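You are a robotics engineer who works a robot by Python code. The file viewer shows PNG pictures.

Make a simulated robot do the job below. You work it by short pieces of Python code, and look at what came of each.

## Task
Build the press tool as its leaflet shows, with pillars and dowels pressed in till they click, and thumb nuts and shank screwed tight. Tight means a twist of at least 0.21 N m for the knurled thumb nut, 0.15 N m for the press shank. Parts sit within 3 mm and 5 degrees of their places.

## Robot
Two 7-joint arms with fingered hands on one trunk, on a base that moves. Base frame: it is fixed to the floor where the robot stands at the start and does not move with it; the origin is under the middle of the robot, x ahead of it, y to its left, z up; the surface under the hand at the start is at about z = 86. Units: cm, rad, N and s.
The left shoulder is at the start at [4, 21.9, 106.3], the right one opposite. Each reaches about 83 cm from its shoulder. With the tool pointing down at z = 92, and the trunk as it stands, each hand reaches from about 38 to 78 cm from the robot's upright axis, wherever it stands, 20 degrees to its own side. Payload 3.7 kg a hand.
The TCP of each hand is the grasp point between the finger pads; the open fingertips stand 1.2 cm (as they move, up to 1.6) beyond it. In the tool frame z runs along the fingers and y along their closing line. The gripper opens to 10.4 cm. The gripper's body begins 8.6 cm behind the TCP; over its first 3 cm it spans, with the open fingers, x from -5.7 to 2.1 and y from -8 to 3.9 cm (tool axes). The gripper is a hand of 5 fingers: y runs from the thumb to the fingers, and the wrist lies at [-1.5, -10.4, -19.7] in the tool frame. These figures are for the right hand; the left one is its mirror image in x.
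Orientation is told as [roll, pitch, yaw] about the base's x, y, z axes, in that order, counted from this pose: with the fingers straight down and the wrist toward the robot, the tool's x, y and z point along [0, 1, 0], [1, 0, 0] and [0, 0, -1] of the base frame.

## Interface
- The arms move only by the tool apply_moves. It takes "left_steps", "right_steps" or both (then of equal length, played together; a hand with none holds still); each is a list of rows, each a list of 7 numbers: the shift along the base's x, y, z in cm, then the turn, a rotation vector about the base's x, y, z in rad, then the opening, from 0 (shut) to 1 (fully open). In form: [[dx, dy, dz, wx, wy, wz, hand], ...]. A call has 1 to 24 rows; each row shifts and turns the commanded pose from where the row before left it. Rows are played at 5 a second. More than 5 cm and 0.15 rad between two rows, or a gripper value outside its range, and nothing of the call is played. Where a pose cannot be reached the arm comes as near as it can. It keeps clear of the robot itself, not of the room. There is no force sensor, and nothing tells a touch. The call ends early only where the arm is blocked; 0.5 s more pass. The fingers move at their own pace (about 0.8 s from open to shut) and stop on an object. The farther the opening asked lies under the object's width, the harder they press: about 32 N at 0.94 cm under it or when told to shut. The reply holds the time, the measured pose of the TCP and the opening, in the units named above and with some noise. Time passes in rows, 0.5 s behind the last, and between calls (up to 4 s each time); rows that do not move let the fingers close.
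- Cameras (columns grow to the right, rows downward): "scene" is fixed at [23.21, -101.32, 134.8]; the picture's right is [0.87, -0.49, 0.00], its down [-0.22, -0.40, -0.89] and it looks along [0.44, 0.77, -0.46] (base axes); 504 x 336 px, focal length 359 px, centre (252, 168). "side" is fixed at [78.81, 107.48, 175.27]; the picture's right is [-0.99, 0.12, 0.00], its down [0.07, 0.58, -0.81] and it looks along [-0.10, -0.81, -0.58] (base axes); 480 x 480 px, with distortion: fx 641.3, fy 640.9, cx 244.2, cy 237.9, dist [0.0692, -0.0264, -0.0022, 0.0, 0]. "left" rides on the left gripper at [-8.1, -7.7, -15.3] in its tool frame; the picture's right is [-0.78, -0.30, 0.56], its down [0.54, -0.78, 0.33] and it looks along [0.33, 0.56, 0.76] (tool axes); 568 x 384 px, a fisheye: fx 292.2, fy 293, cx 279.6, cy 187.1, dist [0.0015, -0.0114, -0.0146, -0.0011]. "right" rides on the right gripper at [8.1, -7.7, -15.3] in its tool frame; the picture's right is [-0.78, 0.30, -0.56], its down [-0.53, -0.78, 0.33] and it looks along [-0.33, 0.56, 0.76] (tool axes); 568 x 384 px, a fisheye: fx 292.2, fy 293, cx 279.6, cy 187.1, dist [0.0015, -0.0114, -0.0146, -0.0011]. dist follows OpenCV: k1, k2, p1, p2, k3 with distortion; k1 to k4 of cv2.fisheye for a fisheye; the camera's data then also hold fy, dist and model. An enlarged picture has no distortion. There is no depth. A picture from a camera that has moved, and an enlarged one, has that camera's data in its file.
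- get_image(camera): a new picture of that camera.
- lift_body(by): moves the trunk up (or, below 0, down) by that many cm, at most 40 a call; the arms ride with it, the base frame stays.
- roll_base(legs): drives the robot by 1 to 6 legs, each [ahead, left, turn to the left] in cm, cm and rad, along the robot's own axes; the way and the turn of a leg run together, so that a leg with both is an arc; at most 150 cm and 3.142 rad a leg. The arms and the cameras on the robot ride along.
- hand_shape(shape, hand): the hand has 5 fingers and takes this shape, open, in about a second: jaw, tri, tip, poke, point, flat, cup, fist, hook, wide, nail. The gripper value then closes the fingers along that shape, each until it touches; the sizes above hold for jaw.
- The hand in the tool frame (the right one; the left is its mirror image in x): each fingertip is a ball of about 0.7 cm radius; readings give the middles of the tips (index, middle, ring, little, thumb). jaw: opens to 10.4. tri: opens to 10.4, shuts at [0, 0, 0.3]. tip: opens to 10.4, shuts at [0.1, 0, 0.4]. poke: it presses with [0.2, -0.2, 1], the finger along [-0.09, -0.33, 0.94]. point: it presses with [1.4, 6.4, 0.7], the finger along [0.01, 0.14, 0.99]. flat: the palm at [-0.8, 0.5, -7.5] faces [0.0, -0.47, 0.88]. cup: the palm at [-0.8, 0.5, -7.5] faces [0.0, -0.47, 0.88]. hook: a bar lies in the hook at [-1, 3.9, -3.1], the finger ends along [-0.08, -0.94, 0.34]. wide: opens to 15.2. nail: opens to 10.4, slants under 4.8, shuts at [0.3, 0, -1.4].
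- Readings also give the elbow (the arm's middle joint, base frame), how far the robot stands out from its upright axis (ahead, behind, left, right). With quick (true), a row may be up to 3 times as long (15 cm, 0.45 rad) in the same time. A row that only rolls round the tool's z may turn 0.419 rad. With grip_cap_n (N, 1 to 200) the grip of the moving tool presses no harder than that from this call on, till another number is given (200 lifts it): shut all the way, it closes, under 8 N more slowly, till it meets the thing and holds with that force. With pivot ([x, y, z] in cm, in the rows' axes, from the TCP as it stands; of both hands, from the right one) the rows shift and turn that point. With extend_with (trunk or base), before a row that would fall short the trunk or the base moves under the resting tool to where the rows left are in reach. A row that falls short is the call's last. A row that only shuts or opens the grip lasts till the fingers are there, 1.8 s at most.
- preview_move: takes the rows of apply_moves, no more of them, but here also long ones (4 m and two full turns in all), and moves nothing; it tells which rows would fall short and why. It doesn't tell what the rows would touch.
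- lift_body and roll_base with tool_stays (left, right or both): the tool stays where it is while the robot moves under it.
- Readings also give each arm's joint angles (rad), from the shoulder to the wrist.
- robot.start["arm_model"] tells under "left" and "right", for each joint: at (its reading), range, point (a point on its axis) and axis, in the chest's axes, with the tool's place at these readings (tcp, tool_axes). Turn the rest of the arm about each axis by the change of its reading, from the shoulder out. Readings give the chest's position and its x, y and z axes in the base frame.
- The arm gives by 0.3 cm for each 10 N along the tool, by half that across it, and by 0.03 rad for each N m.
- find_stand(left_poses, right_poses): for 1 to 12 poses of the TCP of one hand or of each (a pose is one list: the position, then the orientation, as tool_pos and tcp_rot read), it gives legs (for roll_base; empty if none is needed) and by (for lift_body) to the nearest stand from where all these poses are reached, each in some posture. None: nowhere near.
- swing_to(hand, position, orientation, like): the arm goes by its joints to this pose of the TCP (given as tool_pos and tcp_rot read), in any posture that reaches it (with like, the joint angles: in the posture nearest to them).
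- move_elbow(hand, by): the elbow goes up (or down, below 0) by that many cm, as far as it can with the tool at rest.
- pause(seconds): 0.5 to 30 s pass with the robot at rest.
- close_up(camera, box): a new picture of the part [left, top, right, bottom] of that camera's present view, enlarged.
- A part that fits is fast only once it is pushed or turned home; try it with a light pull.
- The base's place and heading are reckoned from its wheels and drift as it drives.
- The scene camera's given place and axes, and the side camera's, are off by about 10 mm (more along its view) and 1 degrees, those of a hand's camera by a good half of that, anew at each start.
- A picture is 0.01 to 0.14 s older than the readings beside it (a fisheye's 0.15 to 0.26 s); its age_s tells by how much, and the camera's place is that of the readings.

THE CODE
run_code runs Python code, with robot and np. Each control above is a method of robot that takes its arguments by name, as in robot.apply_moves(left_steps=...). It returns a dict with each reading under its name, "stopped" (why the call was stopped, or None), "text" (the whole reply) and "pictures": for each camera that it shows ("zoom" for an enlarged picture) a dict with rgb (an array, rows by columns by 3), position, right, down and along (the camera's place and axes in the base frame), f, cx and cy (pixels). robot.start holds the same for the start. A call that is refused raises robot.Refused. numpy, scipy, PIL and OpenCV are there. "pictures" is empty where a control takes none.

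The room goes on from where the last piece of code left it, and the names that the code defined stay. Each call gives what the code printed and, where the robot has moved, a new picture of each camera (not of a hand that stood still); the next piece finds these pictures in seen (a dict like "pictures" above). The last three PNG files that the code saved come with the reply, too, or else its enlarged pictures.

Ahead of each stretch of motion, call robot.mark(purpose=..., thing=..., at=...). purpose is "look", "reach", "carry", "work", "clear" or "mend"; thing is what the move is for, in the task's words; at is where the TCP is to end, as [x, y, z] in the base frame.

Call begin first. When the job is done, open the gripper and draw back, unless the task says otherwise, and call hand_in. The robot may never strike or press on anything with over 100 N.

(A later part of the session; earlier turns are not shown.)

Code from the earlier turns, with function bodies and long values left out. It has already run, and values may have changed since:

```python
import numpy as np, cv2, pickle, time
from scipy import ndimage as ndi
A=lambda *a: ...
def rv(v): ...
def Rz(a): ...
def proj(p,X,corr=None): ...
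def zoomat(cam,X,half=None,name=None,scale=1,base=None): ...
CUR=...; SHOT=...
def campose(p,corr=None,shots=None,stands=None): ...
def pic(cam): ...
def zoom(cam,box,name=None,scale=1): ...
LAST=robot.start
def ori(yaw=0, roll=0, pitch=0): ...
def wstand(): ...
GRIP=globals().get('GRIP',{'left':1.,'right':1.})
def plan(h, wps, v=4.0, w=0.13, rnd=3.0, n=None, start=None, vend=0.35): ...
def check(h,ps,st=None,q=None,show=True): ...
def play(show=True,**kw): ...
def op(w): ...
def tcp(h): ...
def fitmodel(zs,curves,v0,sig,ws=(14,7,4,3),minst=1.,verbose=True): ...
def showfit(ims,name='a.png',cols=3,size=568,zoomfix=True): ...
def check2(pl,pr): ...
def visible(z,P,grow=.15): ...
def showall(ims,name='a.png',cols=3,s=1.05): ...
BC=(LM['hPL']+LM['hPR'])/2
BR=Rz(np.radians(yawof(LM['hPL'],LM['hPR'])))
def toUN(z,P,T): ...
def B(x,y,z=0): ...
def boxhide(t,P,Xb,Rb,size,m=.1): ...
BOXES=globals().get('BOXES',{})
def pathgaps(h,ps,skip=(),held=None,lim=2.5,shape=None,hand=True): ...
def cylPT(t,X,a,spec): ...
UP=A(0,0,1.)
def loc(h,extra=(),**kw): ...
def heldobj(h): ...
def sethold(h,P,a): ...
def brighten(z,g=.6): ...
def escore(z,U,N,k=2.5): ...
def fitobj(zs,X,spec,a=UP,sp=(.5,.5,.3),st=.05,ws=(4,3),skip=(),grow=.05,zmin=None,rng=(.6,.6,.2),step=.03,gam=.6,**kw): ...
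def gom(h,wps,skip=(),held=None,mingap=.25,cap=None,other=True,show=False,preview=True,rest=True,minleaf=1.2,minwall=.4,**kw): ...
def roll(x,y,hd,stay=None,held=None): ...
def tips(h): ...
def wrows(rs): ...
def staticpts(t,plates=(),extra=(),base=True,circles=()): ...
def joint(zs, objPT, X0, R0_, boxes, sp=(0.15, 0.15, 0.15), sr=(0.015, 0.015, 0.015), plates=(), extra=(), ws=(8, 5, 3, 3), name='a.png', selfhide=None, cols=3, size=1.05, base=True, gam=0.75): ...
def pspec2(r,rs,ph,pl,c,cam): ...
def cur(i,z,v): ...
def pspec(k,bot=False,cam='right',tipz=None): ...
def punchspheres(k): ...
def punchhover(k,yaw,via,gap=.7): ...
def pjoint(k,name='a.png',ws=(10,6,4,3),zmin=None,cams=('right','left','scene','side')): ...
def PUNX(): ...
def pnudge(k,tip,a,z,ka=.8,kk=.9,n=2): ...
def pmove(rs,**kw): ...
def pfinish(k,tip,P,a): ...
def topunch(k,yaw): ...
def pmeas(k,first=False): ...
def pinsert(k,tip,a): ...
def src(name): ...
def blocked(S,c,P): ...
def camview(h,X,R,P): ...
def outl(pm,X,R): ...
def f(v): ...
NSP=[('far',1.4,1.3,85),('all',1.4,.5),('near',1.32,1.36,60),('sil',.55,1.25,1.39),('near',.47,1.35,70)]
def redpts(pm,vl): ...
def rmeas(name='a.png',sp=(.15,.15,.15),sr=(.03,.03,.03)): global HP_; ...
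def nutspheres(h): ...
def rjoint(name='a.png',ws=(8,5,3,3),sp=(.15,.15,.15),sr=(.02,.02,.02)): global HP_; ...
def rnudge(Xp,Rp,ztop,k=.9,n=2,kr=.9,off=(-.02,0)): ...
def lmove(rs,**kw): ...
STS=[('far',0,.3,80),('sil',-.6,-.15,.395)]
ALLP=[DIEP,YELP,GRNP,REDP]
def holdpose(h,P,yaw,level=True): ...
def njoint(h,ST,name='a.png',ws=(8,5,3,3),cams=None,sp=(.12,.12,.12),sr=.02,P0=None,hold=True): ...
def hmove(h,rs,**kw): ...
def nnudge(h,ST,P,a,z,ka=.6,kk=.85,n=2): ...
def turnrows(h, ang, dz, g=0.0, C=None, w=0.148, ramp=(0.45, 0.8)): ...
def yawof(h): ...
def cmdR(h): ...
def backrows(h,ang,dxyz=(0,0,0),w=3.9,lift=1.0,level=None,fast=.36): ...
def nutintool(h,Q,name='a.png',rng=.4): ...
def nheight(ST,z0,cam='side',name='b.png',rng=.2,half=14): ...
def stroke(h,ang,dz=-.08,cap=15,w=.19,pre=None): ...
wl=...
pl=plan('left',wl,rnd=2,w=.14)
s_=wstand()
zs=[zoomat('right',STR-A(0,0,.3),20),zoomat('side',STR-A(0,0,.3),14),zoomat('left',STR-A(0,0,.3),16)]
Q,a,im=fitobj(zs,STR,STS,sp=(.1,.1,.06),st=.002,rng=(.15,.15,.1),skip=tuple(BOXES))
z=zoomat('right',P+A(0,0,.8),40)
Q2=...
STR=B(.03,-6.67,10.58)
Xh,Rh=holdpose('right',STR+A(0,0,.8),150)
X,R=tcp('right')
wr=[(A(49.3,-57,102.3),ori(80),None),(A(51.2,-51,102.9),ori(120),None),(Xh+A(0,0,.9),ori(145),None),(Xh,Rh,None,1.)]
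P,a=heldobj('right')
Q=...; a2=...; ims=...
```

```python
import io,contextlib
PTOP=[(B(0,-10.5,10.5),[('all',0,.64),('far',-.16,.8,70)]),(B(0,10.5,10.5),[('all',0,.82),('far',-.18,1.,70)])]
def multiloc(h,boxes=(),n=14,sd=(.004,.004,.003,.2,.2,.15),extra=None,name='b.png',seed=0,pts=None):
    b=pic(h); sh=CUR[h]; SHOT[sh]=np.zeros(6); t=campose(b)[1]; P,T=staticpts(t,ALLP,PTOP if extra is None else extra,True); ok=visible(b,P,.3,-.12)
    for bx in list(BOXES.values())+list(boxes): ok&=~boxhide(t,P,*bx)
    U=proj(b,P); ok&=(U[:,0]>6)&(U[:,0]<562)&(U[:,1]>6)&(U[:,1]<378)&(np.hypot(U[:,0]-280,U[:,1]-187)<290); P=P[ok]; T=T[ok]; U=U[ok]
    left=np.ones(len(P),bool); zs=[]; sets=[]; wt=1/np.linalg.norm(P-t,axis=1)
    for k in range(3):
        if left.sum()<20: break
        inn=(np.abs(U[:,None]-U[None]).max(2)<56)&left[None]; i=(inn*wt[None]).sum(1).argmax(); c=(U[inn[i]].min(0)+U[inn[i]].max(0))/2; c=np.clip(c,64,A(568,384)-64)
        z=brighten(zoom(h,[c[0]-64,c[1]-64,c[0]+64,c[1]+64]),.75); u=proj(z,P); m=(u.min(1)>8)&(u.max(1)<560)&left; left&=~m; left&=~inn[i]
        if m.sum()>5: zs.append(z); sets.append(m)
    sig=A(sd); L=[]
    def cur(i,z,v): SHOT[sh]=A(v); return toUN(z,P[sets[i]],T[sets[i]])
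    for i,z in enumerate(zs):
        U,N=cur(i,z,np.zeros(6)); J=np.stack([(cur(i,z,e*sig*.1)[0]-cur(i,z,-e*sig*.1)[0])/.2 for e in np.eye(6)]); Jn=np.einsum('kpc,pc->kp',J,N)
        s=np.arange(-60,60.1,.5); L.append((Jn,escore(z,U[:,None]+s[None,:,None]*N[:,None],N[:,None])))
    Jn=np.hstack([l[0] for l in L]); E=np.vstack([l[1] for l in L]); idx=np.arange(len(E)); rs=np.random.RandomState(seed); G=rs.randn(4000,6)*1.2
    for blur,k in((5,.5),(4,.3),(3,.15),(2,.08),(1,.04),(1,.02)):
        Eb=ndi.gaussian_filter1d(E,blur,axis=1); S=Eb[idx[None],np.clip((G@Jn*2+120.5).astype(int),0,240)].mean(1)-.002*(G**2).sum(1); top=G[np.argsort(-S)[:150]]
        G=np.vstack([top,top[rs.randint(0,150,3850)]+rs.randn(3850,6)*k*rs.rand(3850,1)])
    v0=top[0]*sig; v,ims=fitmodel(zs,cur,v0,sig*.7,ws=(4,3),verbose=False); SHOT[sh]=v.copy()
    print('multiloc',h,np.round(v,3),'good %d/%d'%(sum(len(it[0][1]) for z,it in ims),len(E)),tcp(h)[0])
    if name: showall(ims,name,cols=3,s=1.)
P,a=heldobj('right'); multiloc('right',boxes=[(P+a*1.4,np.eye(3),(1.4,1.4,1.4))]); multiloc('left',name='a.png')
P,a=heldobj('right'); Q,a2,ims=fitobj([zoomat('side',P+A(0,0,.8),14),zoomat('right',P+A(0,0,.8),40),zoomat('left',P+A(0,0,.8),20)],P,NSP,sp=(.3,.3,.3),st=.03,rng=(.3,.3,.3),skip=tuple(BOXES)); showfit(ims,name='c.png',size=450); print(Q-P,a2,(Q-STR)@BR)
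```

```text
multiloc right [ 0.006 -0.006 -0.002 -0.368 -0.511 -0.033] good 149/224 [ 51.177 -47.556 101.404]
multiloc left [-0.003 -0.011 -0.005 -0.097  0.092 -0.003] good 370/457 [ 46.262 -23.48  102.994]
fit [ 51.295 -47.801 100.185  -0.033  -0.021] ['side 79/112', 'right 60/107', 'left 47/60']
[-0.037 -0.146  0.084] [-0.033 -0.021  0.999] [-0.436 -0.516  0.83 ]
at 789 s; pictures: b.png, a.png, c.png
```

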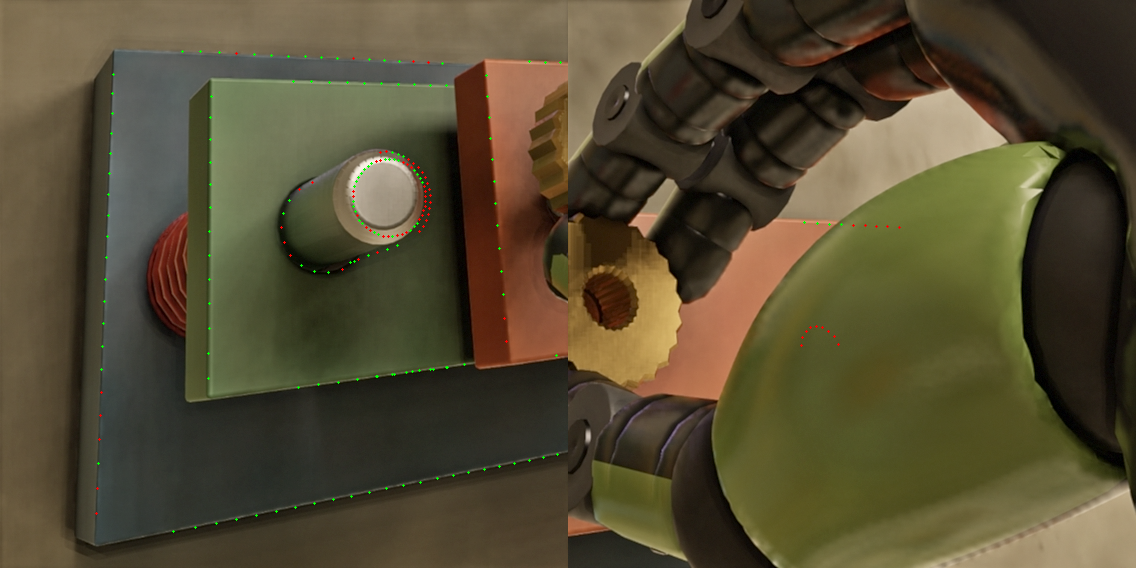

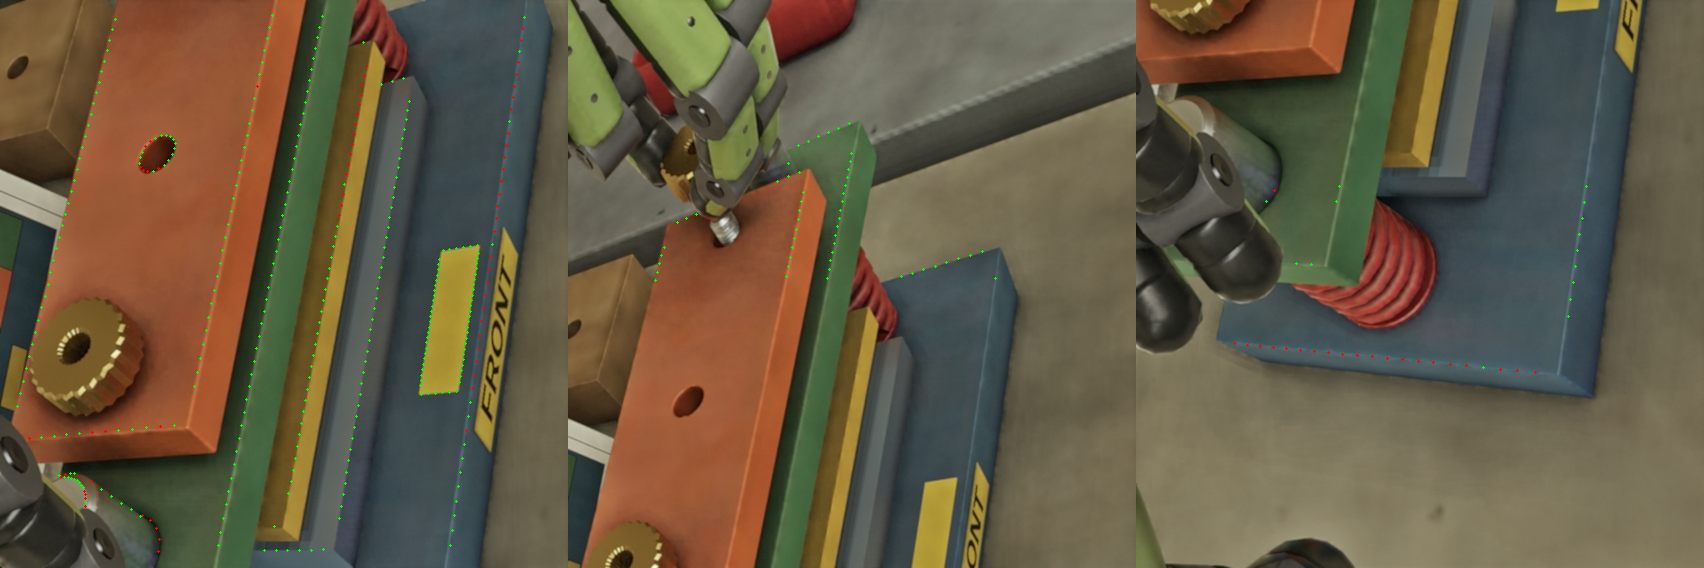

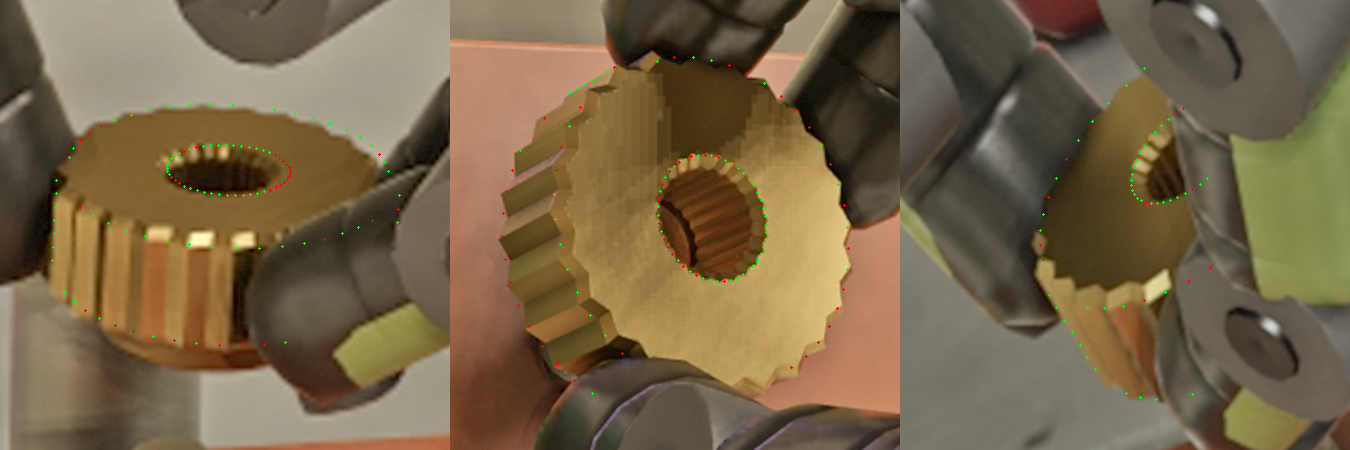

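```python
def njoint(h,ST,name='a.png',ws=(8,5,3,3),cams=None,sp=(.12,.12,.12),sr=.02,P0=None,hold=True):
    P,a=P0 or heldobj(h); Rp=rv(np.cross(UP,a)); y=((ST-BC)@BR)[1]; cams=cams or (h,'side'); zs=[]
    for c in cams:
        if c=='side': zs+=[zoomat(c,P+A(0,0,-.3),20),zoomat(c,B(0,9,5),32)]
        elif c==h: b=pic(c); zs+=[zoomat(c,P+A(0,0,-.2),48,base=b),zoomat(c,B(0,y*1.7,6),62,base=b)]
        else: b=pic(c); zs+=[zoomat(c,P+A(0,0,-.8),30,base=b),zoomat(c,B(-2,0,6),62,base=b)]
    def PT(z):
        P_,T_=cylPT(campose(z)[1],P,a,NSP); return (P_-P)@Rp,T_@Rp
    bx=[(P+a*1.4,np.eye(3),(1.25,1.25,1.2))]
    P2,R2=joint(zs,PT,P,Rp,bx,sp=sp,sr=(sr,sr,.001),plates=ALLP,extra=PTOP+[(STR,STS)],ws=ws,name=name,cols=3,size=1.05)
    a2=R2@UP
    if hold: sethold(h,P2,a2)
    print('nut off',(P2-ST)@BR,'tilt',a2[:2],'tips',(tips(h)-P2)@a2); return P2,a2
C3=('right','left','side')
njoint('right',STR,name=None,cams=C3,P0=(Q+A(.04,0,0),UP)); P,a=njoint('right',STR,ws=(4,3),cams=C3,name='b.png')
if np.hypot(*(P-STR)[:2])<.9:
    nnudge('right',STR,P,a,.3,n=3,kk=.92); njoint('right',STR,name=None,cams=C3); P,a=njoint('right',STR,ws=(4,3),cams=C3)
```

```text
joint d [-0.026  0.026 -0.03   0.024 -0.031  0.   ] {'left': [-0.0013, -0.0062, -0.0026, 0.0144, -0.155, -0.148], 'right': [0.006, -0.0042, -0.004, -0.3359, -0.5153, -0.0124], 'side': [-0.0002, -0.0002]} ['right 110/171', 'right 123/191', 'left 75/123', 'left 303/360', 'side 226/244', 'side 371/394']
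held {'p': array([ 0.161, -0.203,  1.265]), 'a': array([ 0.016,  0.022, -1.   ])}
nut off [-0.423 -0.489  0.8  ] tilt [-0.031 -0.024] tips [0.856 0.942 0.957]
joint d [-0.005  0.018 -0.002  0.008 -0.001  0.   ] {'left': [-0.0013, -0.0058, -0.0025, 0.0126, -0.1514, -0.1473], 'right': [0.0055, -0.0043, -0.0043, -0.3408, -0.5092, -0.0227], 'side': [-0.0002, -0.0001]} ['right 104/169', 'right 133/191', 'left 79/120', 'left 303/355', 'side 222/239', 'side 365/394']
held {'p': array([ 0.151, -0.197,  1.257]), 'a': array([ 0.024,  0.018, -1.   ])}
nut off [-0.428 -0.472  0.798] tilt [-0.032 -0.032] tips [0.847 0.92  0.954]
joint d [-0.134  0.118 -0.088  0.005  0.009 -0.   ] {'left': [-0.0004, -0.0054, -0.0021, 0.0173, -0.1678, -0.1672], 'right': [0.0063, -0.002, 0.0008, -0.4558, -0.4202, -0.0789], 'side': [-0.0003, -0.0002]} ['right 109/173', 'right 132/192', 'left 74/109', 'left 314/355', 'side 197/219', 'side 375/394']
held {'p': array([ 0.134, -0.17 ,  1.289]), 'a': array([ 0.024,  0.01 , -1.   ])}
nut off [0.04  0.015 0.331] tilt [-0.009 -0.021] tips [0.865 0.939 0.999]
joint d [-0.008  0.003 -0.     0.003  0.001  0.   ] {'left': [-0.001, -0.0058, -0.0031, 0.0368, -0.1713, -0.1839], 'right': [0.0066, -0.0025, 0.0015, -0.4609, -0.4228, -0.0773], 'side': [-0.0002, -0.0001]} ['right 109/167', 'right 133/191', 'left 79/115', 'left 314/357', 'side 205/220', 'side 363/394']
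held {'p': array([ 0.131, -0.164,  1.291]), 'a': array([ 0.025,  0.007, -1.   ])}
nut off [0.031 0.018 0.331] tilt [-0.008 -0.023] tips [0.864 0.936 1.005]
at 790 s; pictures: scene, right, side, b.png, a.png
```

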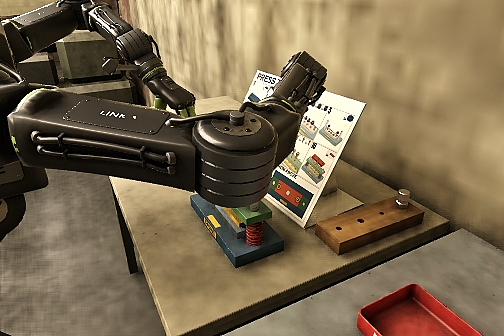

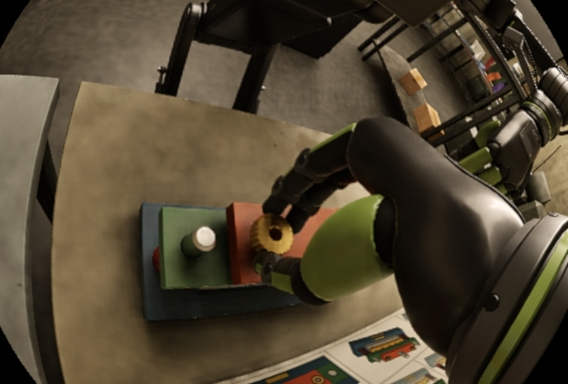

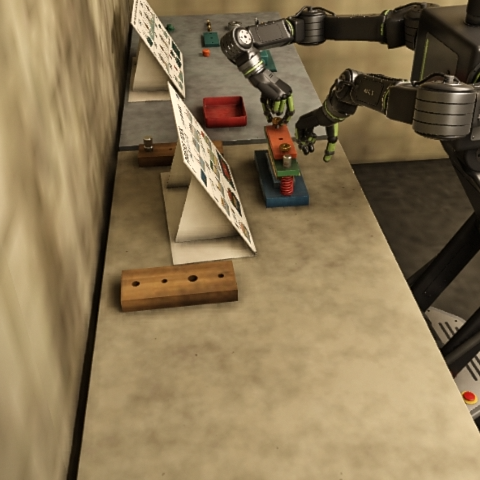

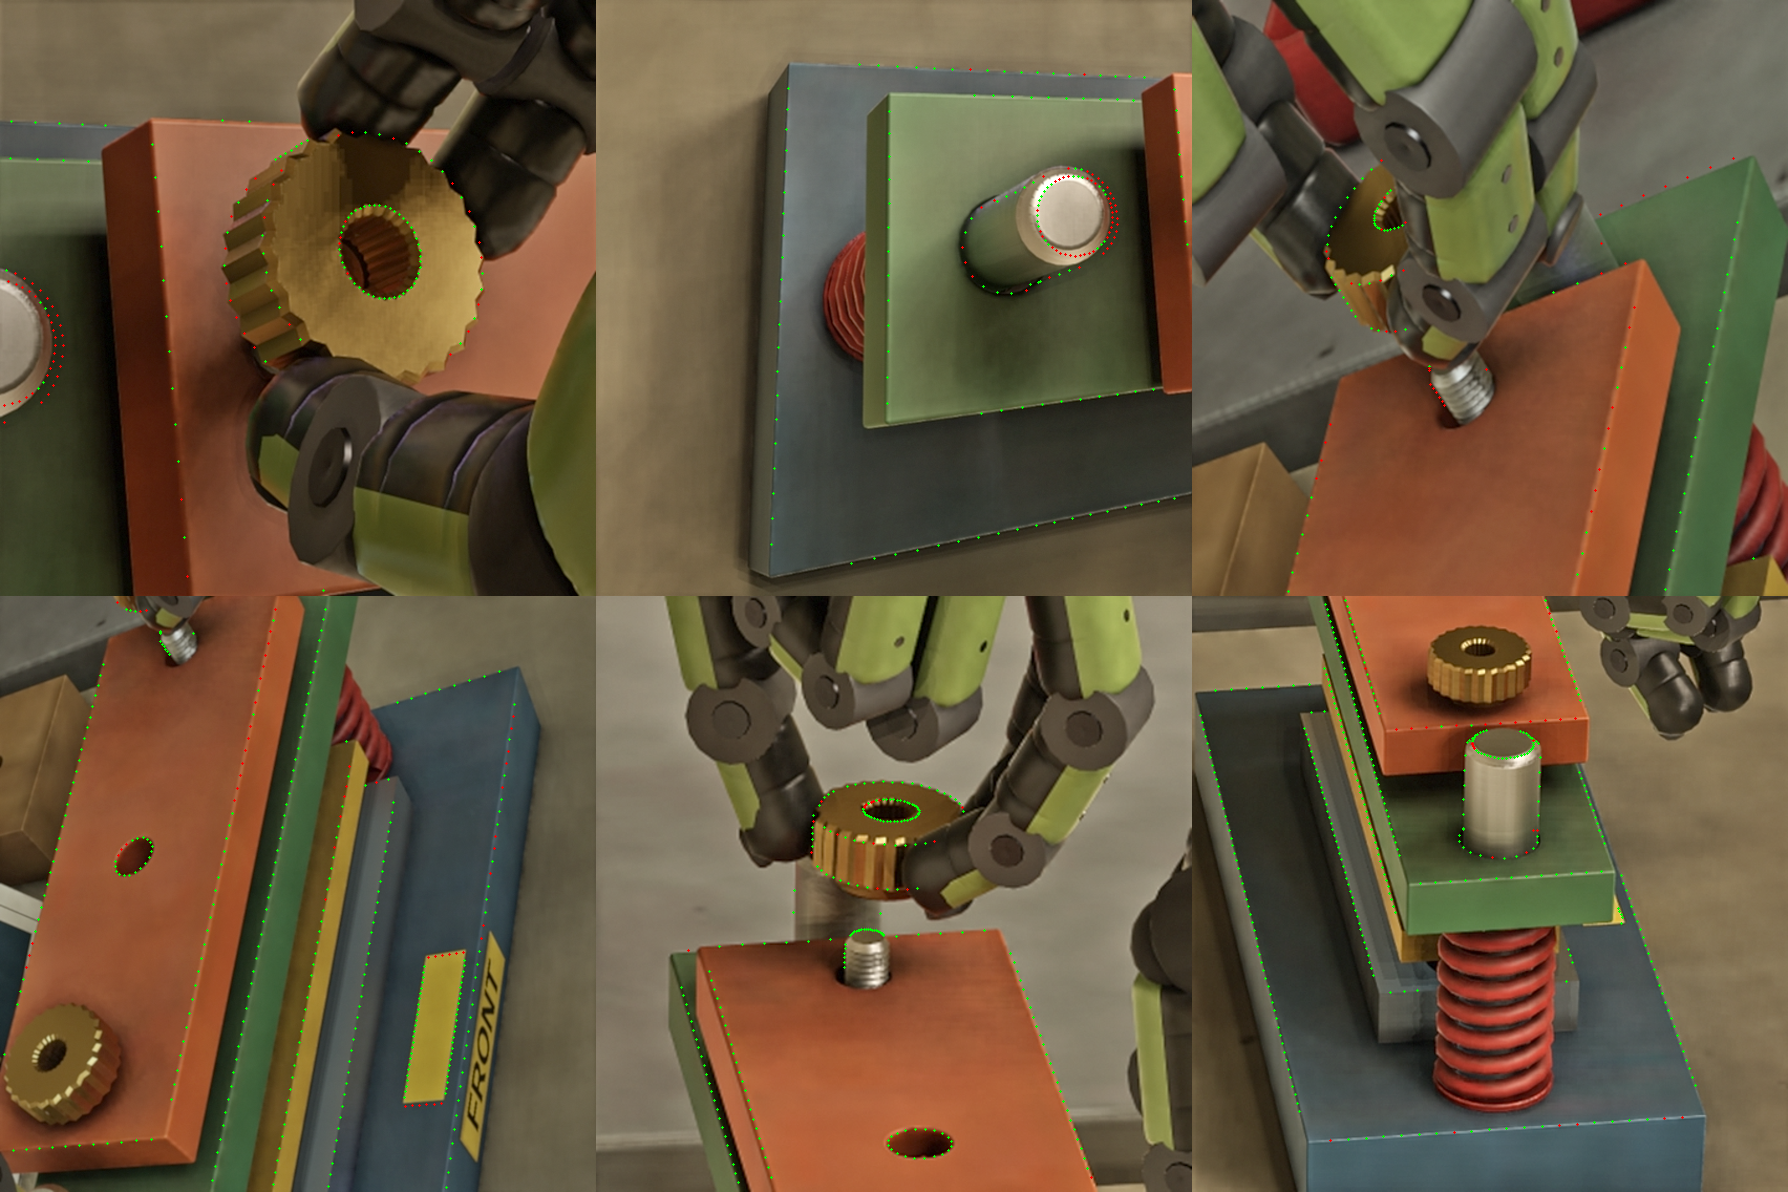

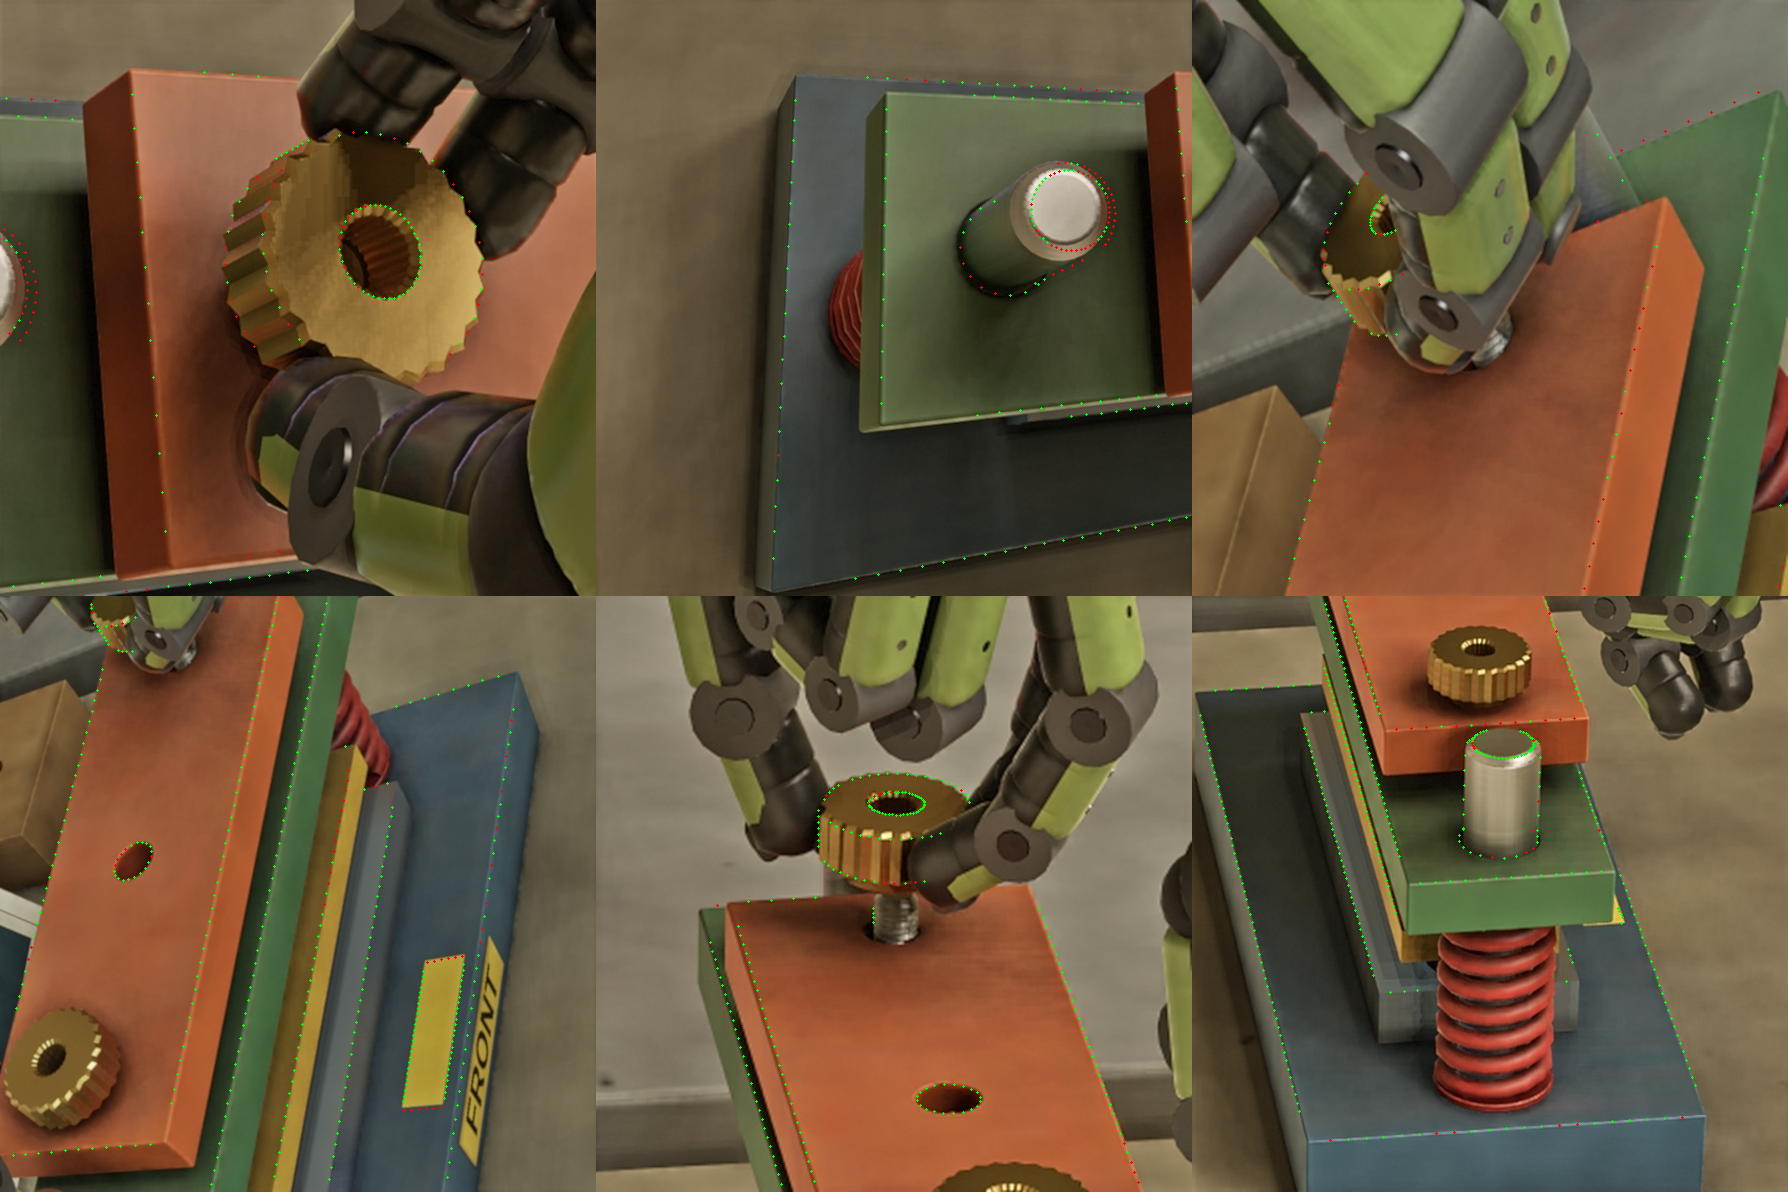

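```python
hmove('right',[[-.02,-.01,-.15,-.01,.003,0,0],[0,0,-.17,0,0,0,0],[0,0,-.17,0,0,0,0],[0,0,-.17,0,0,0,0]]); print(LAST['right_fingertips']); njoint('right',STR,name=None,cams=C3); P,a=njoint('right',STR,ws=(4,3),cams=C3); zz=nheight(STR,(P-STR)[2])
```

```text
[[0.96, 1.59, 0.46], [-0.92, 1.32, 0.41], [-2.44, -0.35, -6.44], [-3.69, -0.61, -6.97], [-0.01, -1.8, 0.27]]
joint d [-0.027 -0.066  0.08  -0.004  0.005 -0.   ] {'left': [-0.0013, -0.007, -0.0027, 0.021, -0.1509, -0.1662], 'right': [0.0065, -0.003, 0.0004, -0.4495, -0.4303, -0.056], 'side': [-0.0002, -0.0001]} ['right 108/166', 'right 118/170', 'left 80/120', 'left 333/375', 'side 205/232', 'side 374/394']
held {'p': array([ 0.202, -0.158,  1.233]), 'a': array([ 0.019,  0.004, -1.   ])}
nut off [-0.056  0.008 -0.246] tilt [ 0.004 -0.012] tips [0.794 0.809 0.952]
joint d [-0.012  0.004  0.006  0.001  0.008 -0.   ] {'left': [-0.0016, -0.007, -0.0032, 0.0302, -0.1489, -0.1729], 'right': [0.0066, -0.0039, 0.0008, -0.459, -0.4291, -0.0628], 'side': [-0.0002, -0.0001]} ['right 108/167', 'right 117/170', 'left 87/116', 'left 329/372', 'side 206/232', 'side 364/394']
held {'p': array([ 0.202, -0.154,  1.22 ]), 'a': array([ 0.014, -0.004, -1.   ])}
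nut off [-0.068  0.012 -0.24 ] tilt [ 0.012 -0.013] tips [0.764 0.788 0.953]
nut z -0.203 side 0.021 tilt [ 0.008 -0.009] good 102
at 792 s; pictures: scene, right, side, a.png, b.png
```

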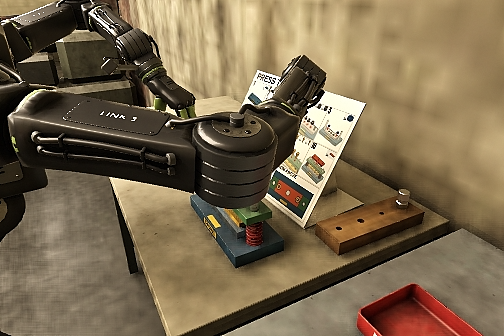

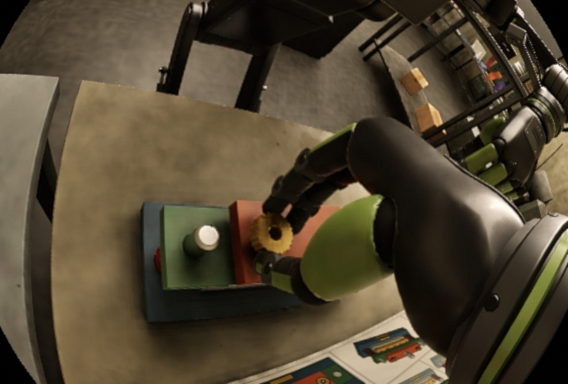

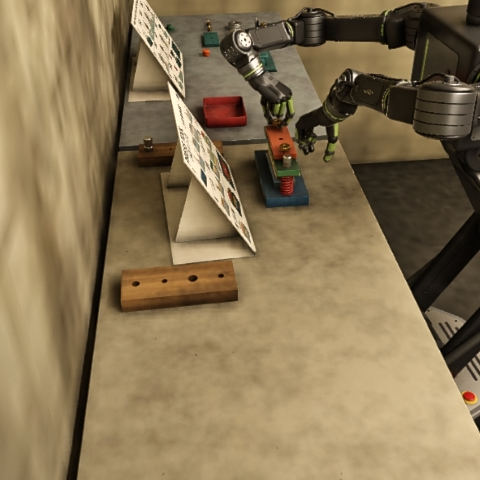

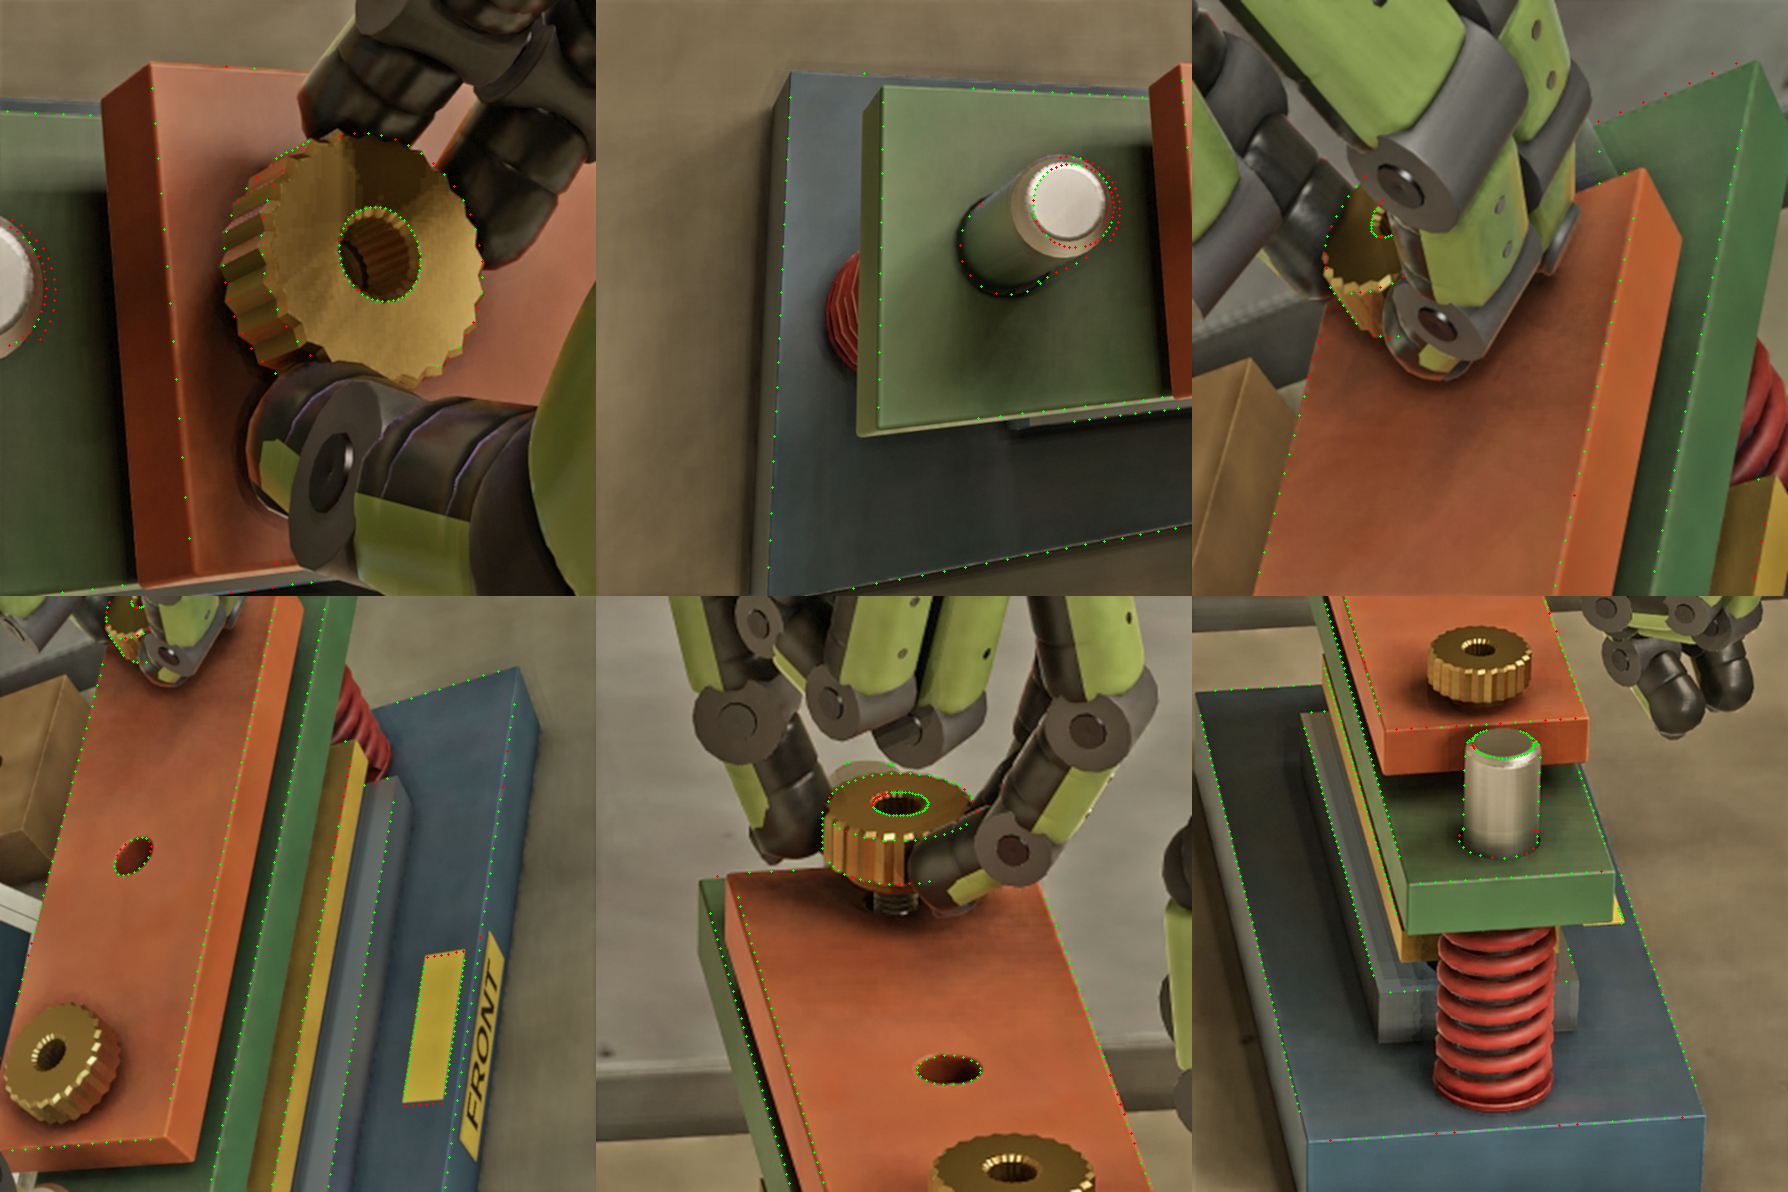

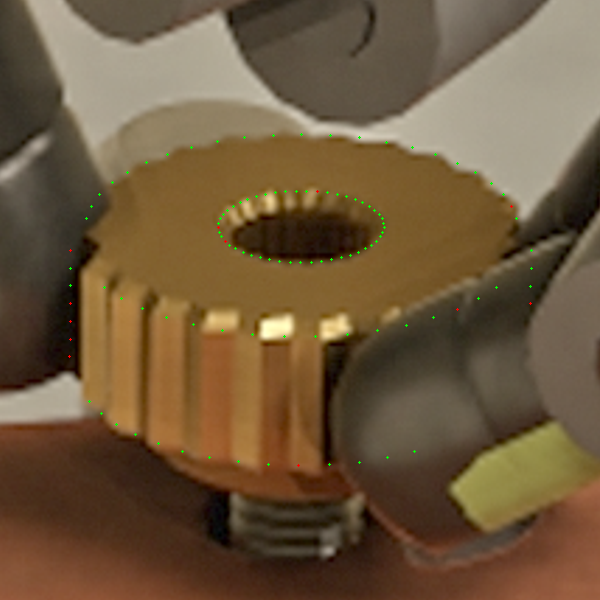

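```python
X,R=tcp('right'); ps=[(X,Rz(-np.radians(d))@R,op(3.9)) for d in range(0,221,10)]
check('right',ps); pathgaps('right',ps,skip=('studR',),lim=2.); d=check2([(*tcp('left'),GRIP['left'])],ps)
rs=[[0,0,-.06,0,0,0,0]]+turnrows('right',-np.pi,-.08,C=P)
t_=[l for l in robot.preview_move(right_steps=wrows(rs))['text'].split('\n') if 'fingertips' not in l]; print(t_)
assert d>3 and t_[0].startswith('every')
robot.mark(purpose="work", thing="right thumb nut", at=[float(v) for v in STR+A(0,0,.6)])
hmove('right',rs); print(tcp('right')[0]-STR,yawof('right'),LAST['right_joint angles'],LAST['right_fingertips']); zz=nheight(STR,zz-.04); Q2=nutintool('right',STR+A(0,0,zz),name='c.png',rng=.8)
```

```text
right 22 rows {'leaf': (13.34, 0), 'wall': (30.56, 0), 'chest': (13.07, 22), 'armz': (110.83, 18), '-err': (-0.01, 10), 'jm': (0.0, 19)} q [ 1.672  0.668 -1.765  2.07   1.267 -2.     2.639] elb [ 41.225 -66.093 124.415]
gaps right {'PR': (0.17, 22), 'red': (0.68, 17.3)}
arm-arm (6.9, 18)
['every row is in reach']
[-0.067 -0.427  0.887] -30.070993689449118 [1.321, 0.904, -1.356, 2.306, 0.82, -1.888, 1.834] [[0.95, 1.43, 0.41], [-0.92, 1.32, 0.41], [-2.44, -0.35, -6.44], [-3.69, -0.61, -6.97], [-0.14, -2.04, 0.35]]
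nut z -0.264 side 0.057 tilt [-0.004 -0.   ] good 118
fit [ 51.481 -47.39   99.092   0.001  -0.005] ['right 58/105']
in tool [ 0.155 -0.351  1.152] world shift wanted [-0.193  0.332]
at 797 s; pictures: scene, right, side, b.png, c.png
```

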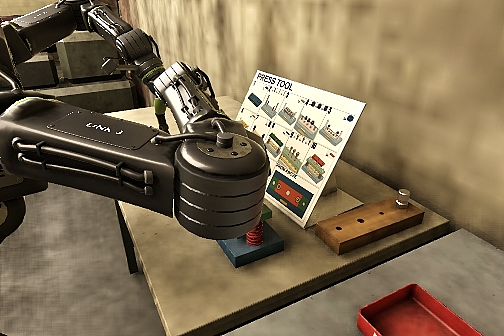

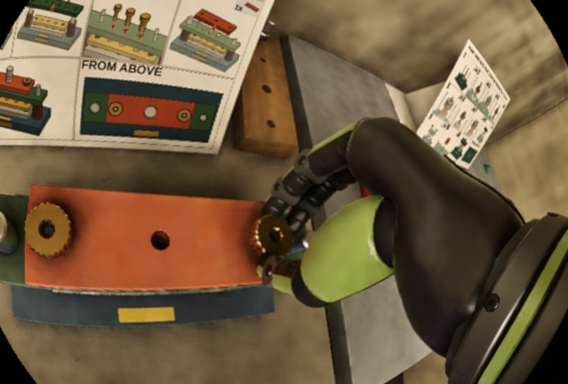

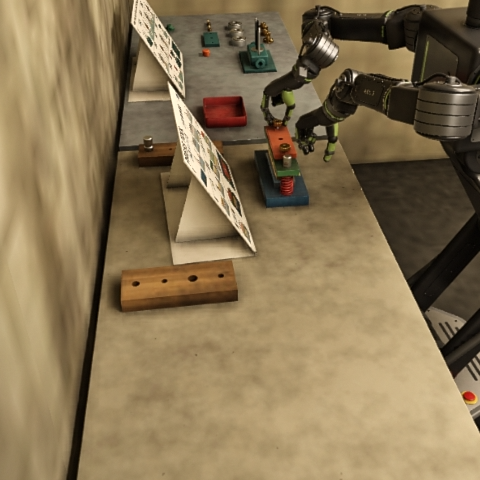

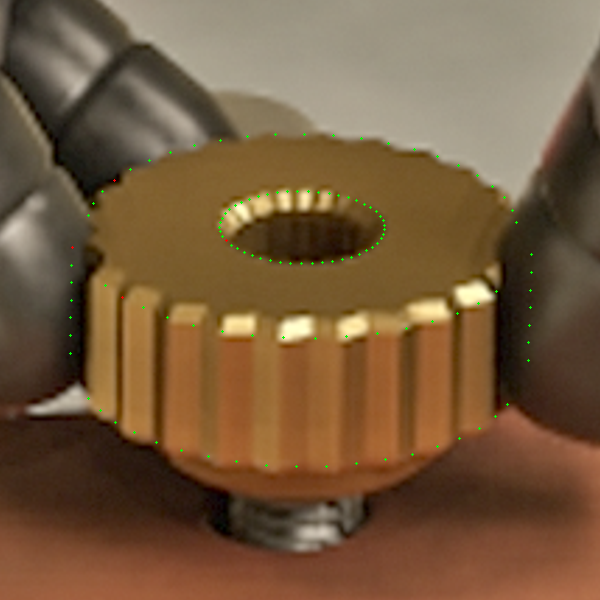

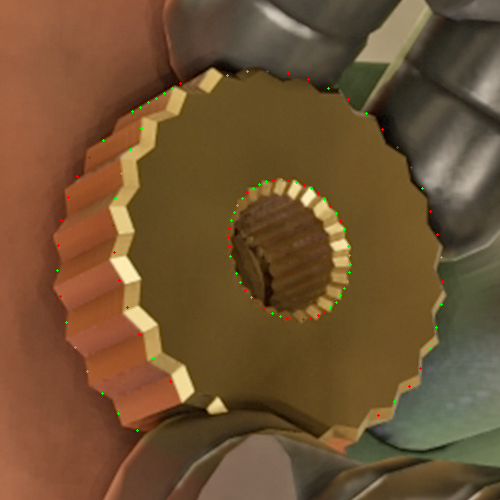

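```python
ANG=np.radians(196)
hmove('right',backrows('right',np.radians(182),(-.11,.29,.16))); print(yawof('right'),LAST['right_joint angles'])
def intool(h,ST,zz,name='c.png'):
    Q2=nutintool(h,ST+A(0,0,zz),name=name,rng=.8); X,R=tcp(h); return (Q2-X)@R
e=intool('right',STR,zz); assert np.hypot(e[0]-.03,e[1]+.1)<.3
stroke('right',-ANG,w=.19,dz=-.07); zz=nheight(STR,zz-.07); e=intool('right',STR,zz,'a.png')
```

```text
152.08691326615252 [1.375, 0.754, -1.311, 1.457, 2.056, -1.874, -1.766]
fit [ 51.567 -47.387  99.09    0.      0.005] ['right 86/122']
in tool [-0.017 -0.101  1.351] world shift wanted [ 0.074 -0.04 ]
22 rows, end yaw -44.1 q [1.408, 0.813, -1.464, 2.241, 0.915, -2.002, 2.121] tips [[0.8, 1.51, 0.41], [-0.99, 1.41, 0.32], [-0.1, -1.84, 0.3]]
nut z -0.337 side 0.034 tilt [ 0.001 -0.002] good 102
fit [ 51.541 -47.468  99.019  -0.     -0.004] ['right 61/103']
in tool [-0.053 -0.086  1.345] world shift wanted [-0.062  0.045]
at 808 s; pictures: scene, right, side, c.png, b.png, a.png
```

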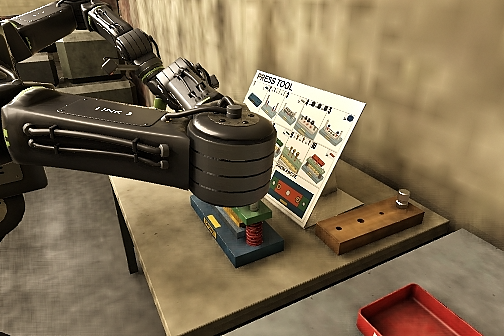

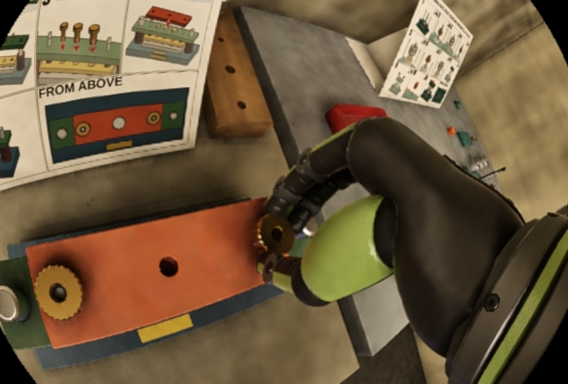

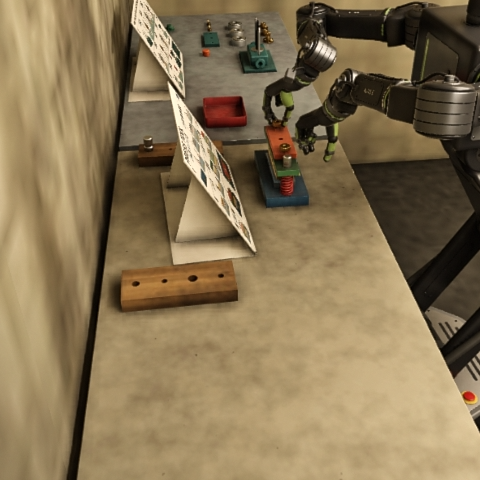

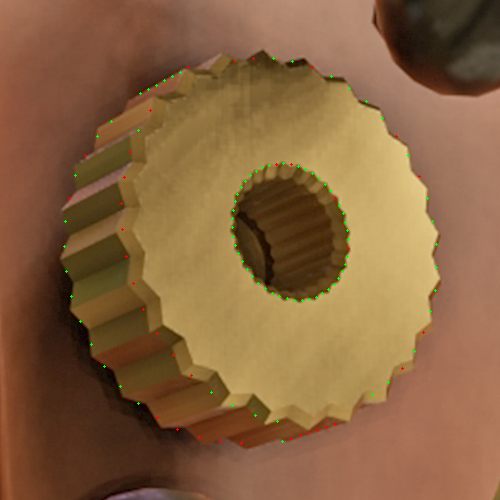

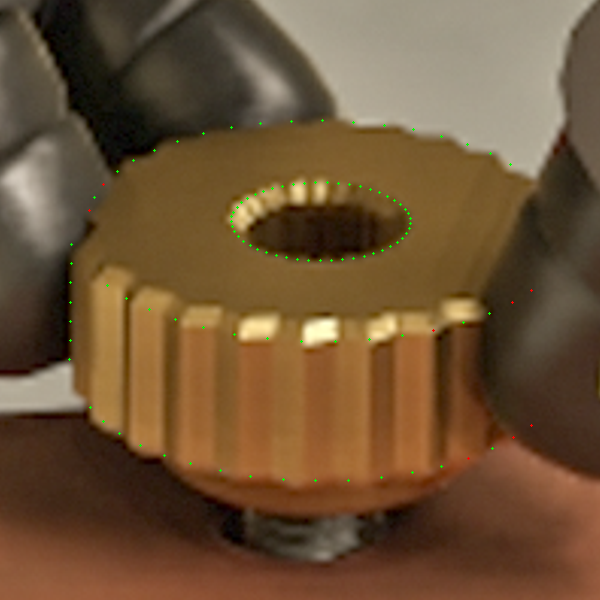

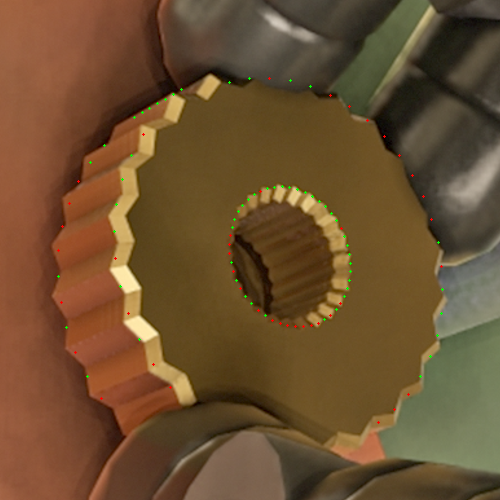

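```python
bk=ANG; ANG=np.radians(188)
for i in range(5):
    hmove('right',backrows('right',bk,(0,0,.005))); bk=ANG; e=intool('right',STR,zz); assert np.hypot(e[0]-.03,e[1]+.1)<.33
    stroke('right',-ANG,w=.19,dz=-.07); z_=nheight(STR,zz-.065); adv=zz-z_; zz=z_
    if adv<.04: print('less advance',adv); break
```

```text
fit [ 51.597 -47.238  99.022  -0.001   0.001] ['right 86/122']
in tool [ 0.134 -0.204  1.411] world shift wanted [ 0.099 -0.219]
21 rows, end yaw -36.0 q [1.491, 0.864, -1.552, 2.276, 0.909, -1.878, 2.019] tips [[0.9, 1.58, 0.41], [-0.96, 1.56, 0.34], [0.0, -1.87, 0.35]]
nut z -0.402 side 0.048 tilt [ 0.005 -0.001] good 105
fit [ 51.701 -47.419  98.954   0.     -0.   ] ['right 65/122']
in tool [-0.105 -0.111  1.295] world shift wanted [0.122 0.03 ]
21 rows, end yaw -36.0 q [1.506, 0.864, -1.555, 2.279, 0.922, -1.878, 2.021] tips [[0.92, 1.57, 0.38], [-0.81, 1.46, 0.41], [-0.09, -1.9, 0.28]]
nut z -0.471 side 0.041 tilt [-0.002 -0.006] good 105
fit [ 51.598 -47.426  98.888  -0.004   0.003] ['right 87/122']
in tool [-0.049 -0.204  1.332] world shift wanted [ 0.179 -0.065]
21 rows, end yaw -36.1 q [1.532, 0.864, -1.59, 2.279, 0.927, -1.861, 2.039] tips [[0.95, 1.54, 0.43], [-0.86, 1.55, 0.36], [0.03, -1.79, 0.35]]
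nut z -0.535 side 0.047 tilt [-0.004 -0.004] good 103
fit [ 51.709 -47.307  98.825  -0.003   0.004] ['right 81/122']
in tool [ 0.062 -0.126  1.298] world shift wanted [ 0.061 -0.118]
21 rows, end yaw -36.3 q [1.513, 0.866, -1.571, 2.278, 0.925, -1.868, 2.032] tips [[0.93, 1.6, 0.38], [-0.89, 1.56, 0.28], [-0.05, -1.86, 0.24]]
nut z -0.596 side 0.045 tilt [-0.005 -0.002] good 109
fit [ 51.656 -47.445  98.75   -0.002   0.004] ['right 87/122']
in tool [ 0.005 -0.118  1.123] world shift wanted [ 0.081 -0.064]
21 rows, end yaw -36.5 q [1.538, 0.859, -1.592, 2.278, 0.934, -1.866, 2.049] tips [[0.87, 1.61, 0.44], [-1.04, 1.57, 0.34], [0.05, -1.84, 0.17]]
nut z -0.661 side 0.034 tilt [ 0.007 -0.001] good 104
at 861 s; pictures: scene, right, side, c.png, b.png
```

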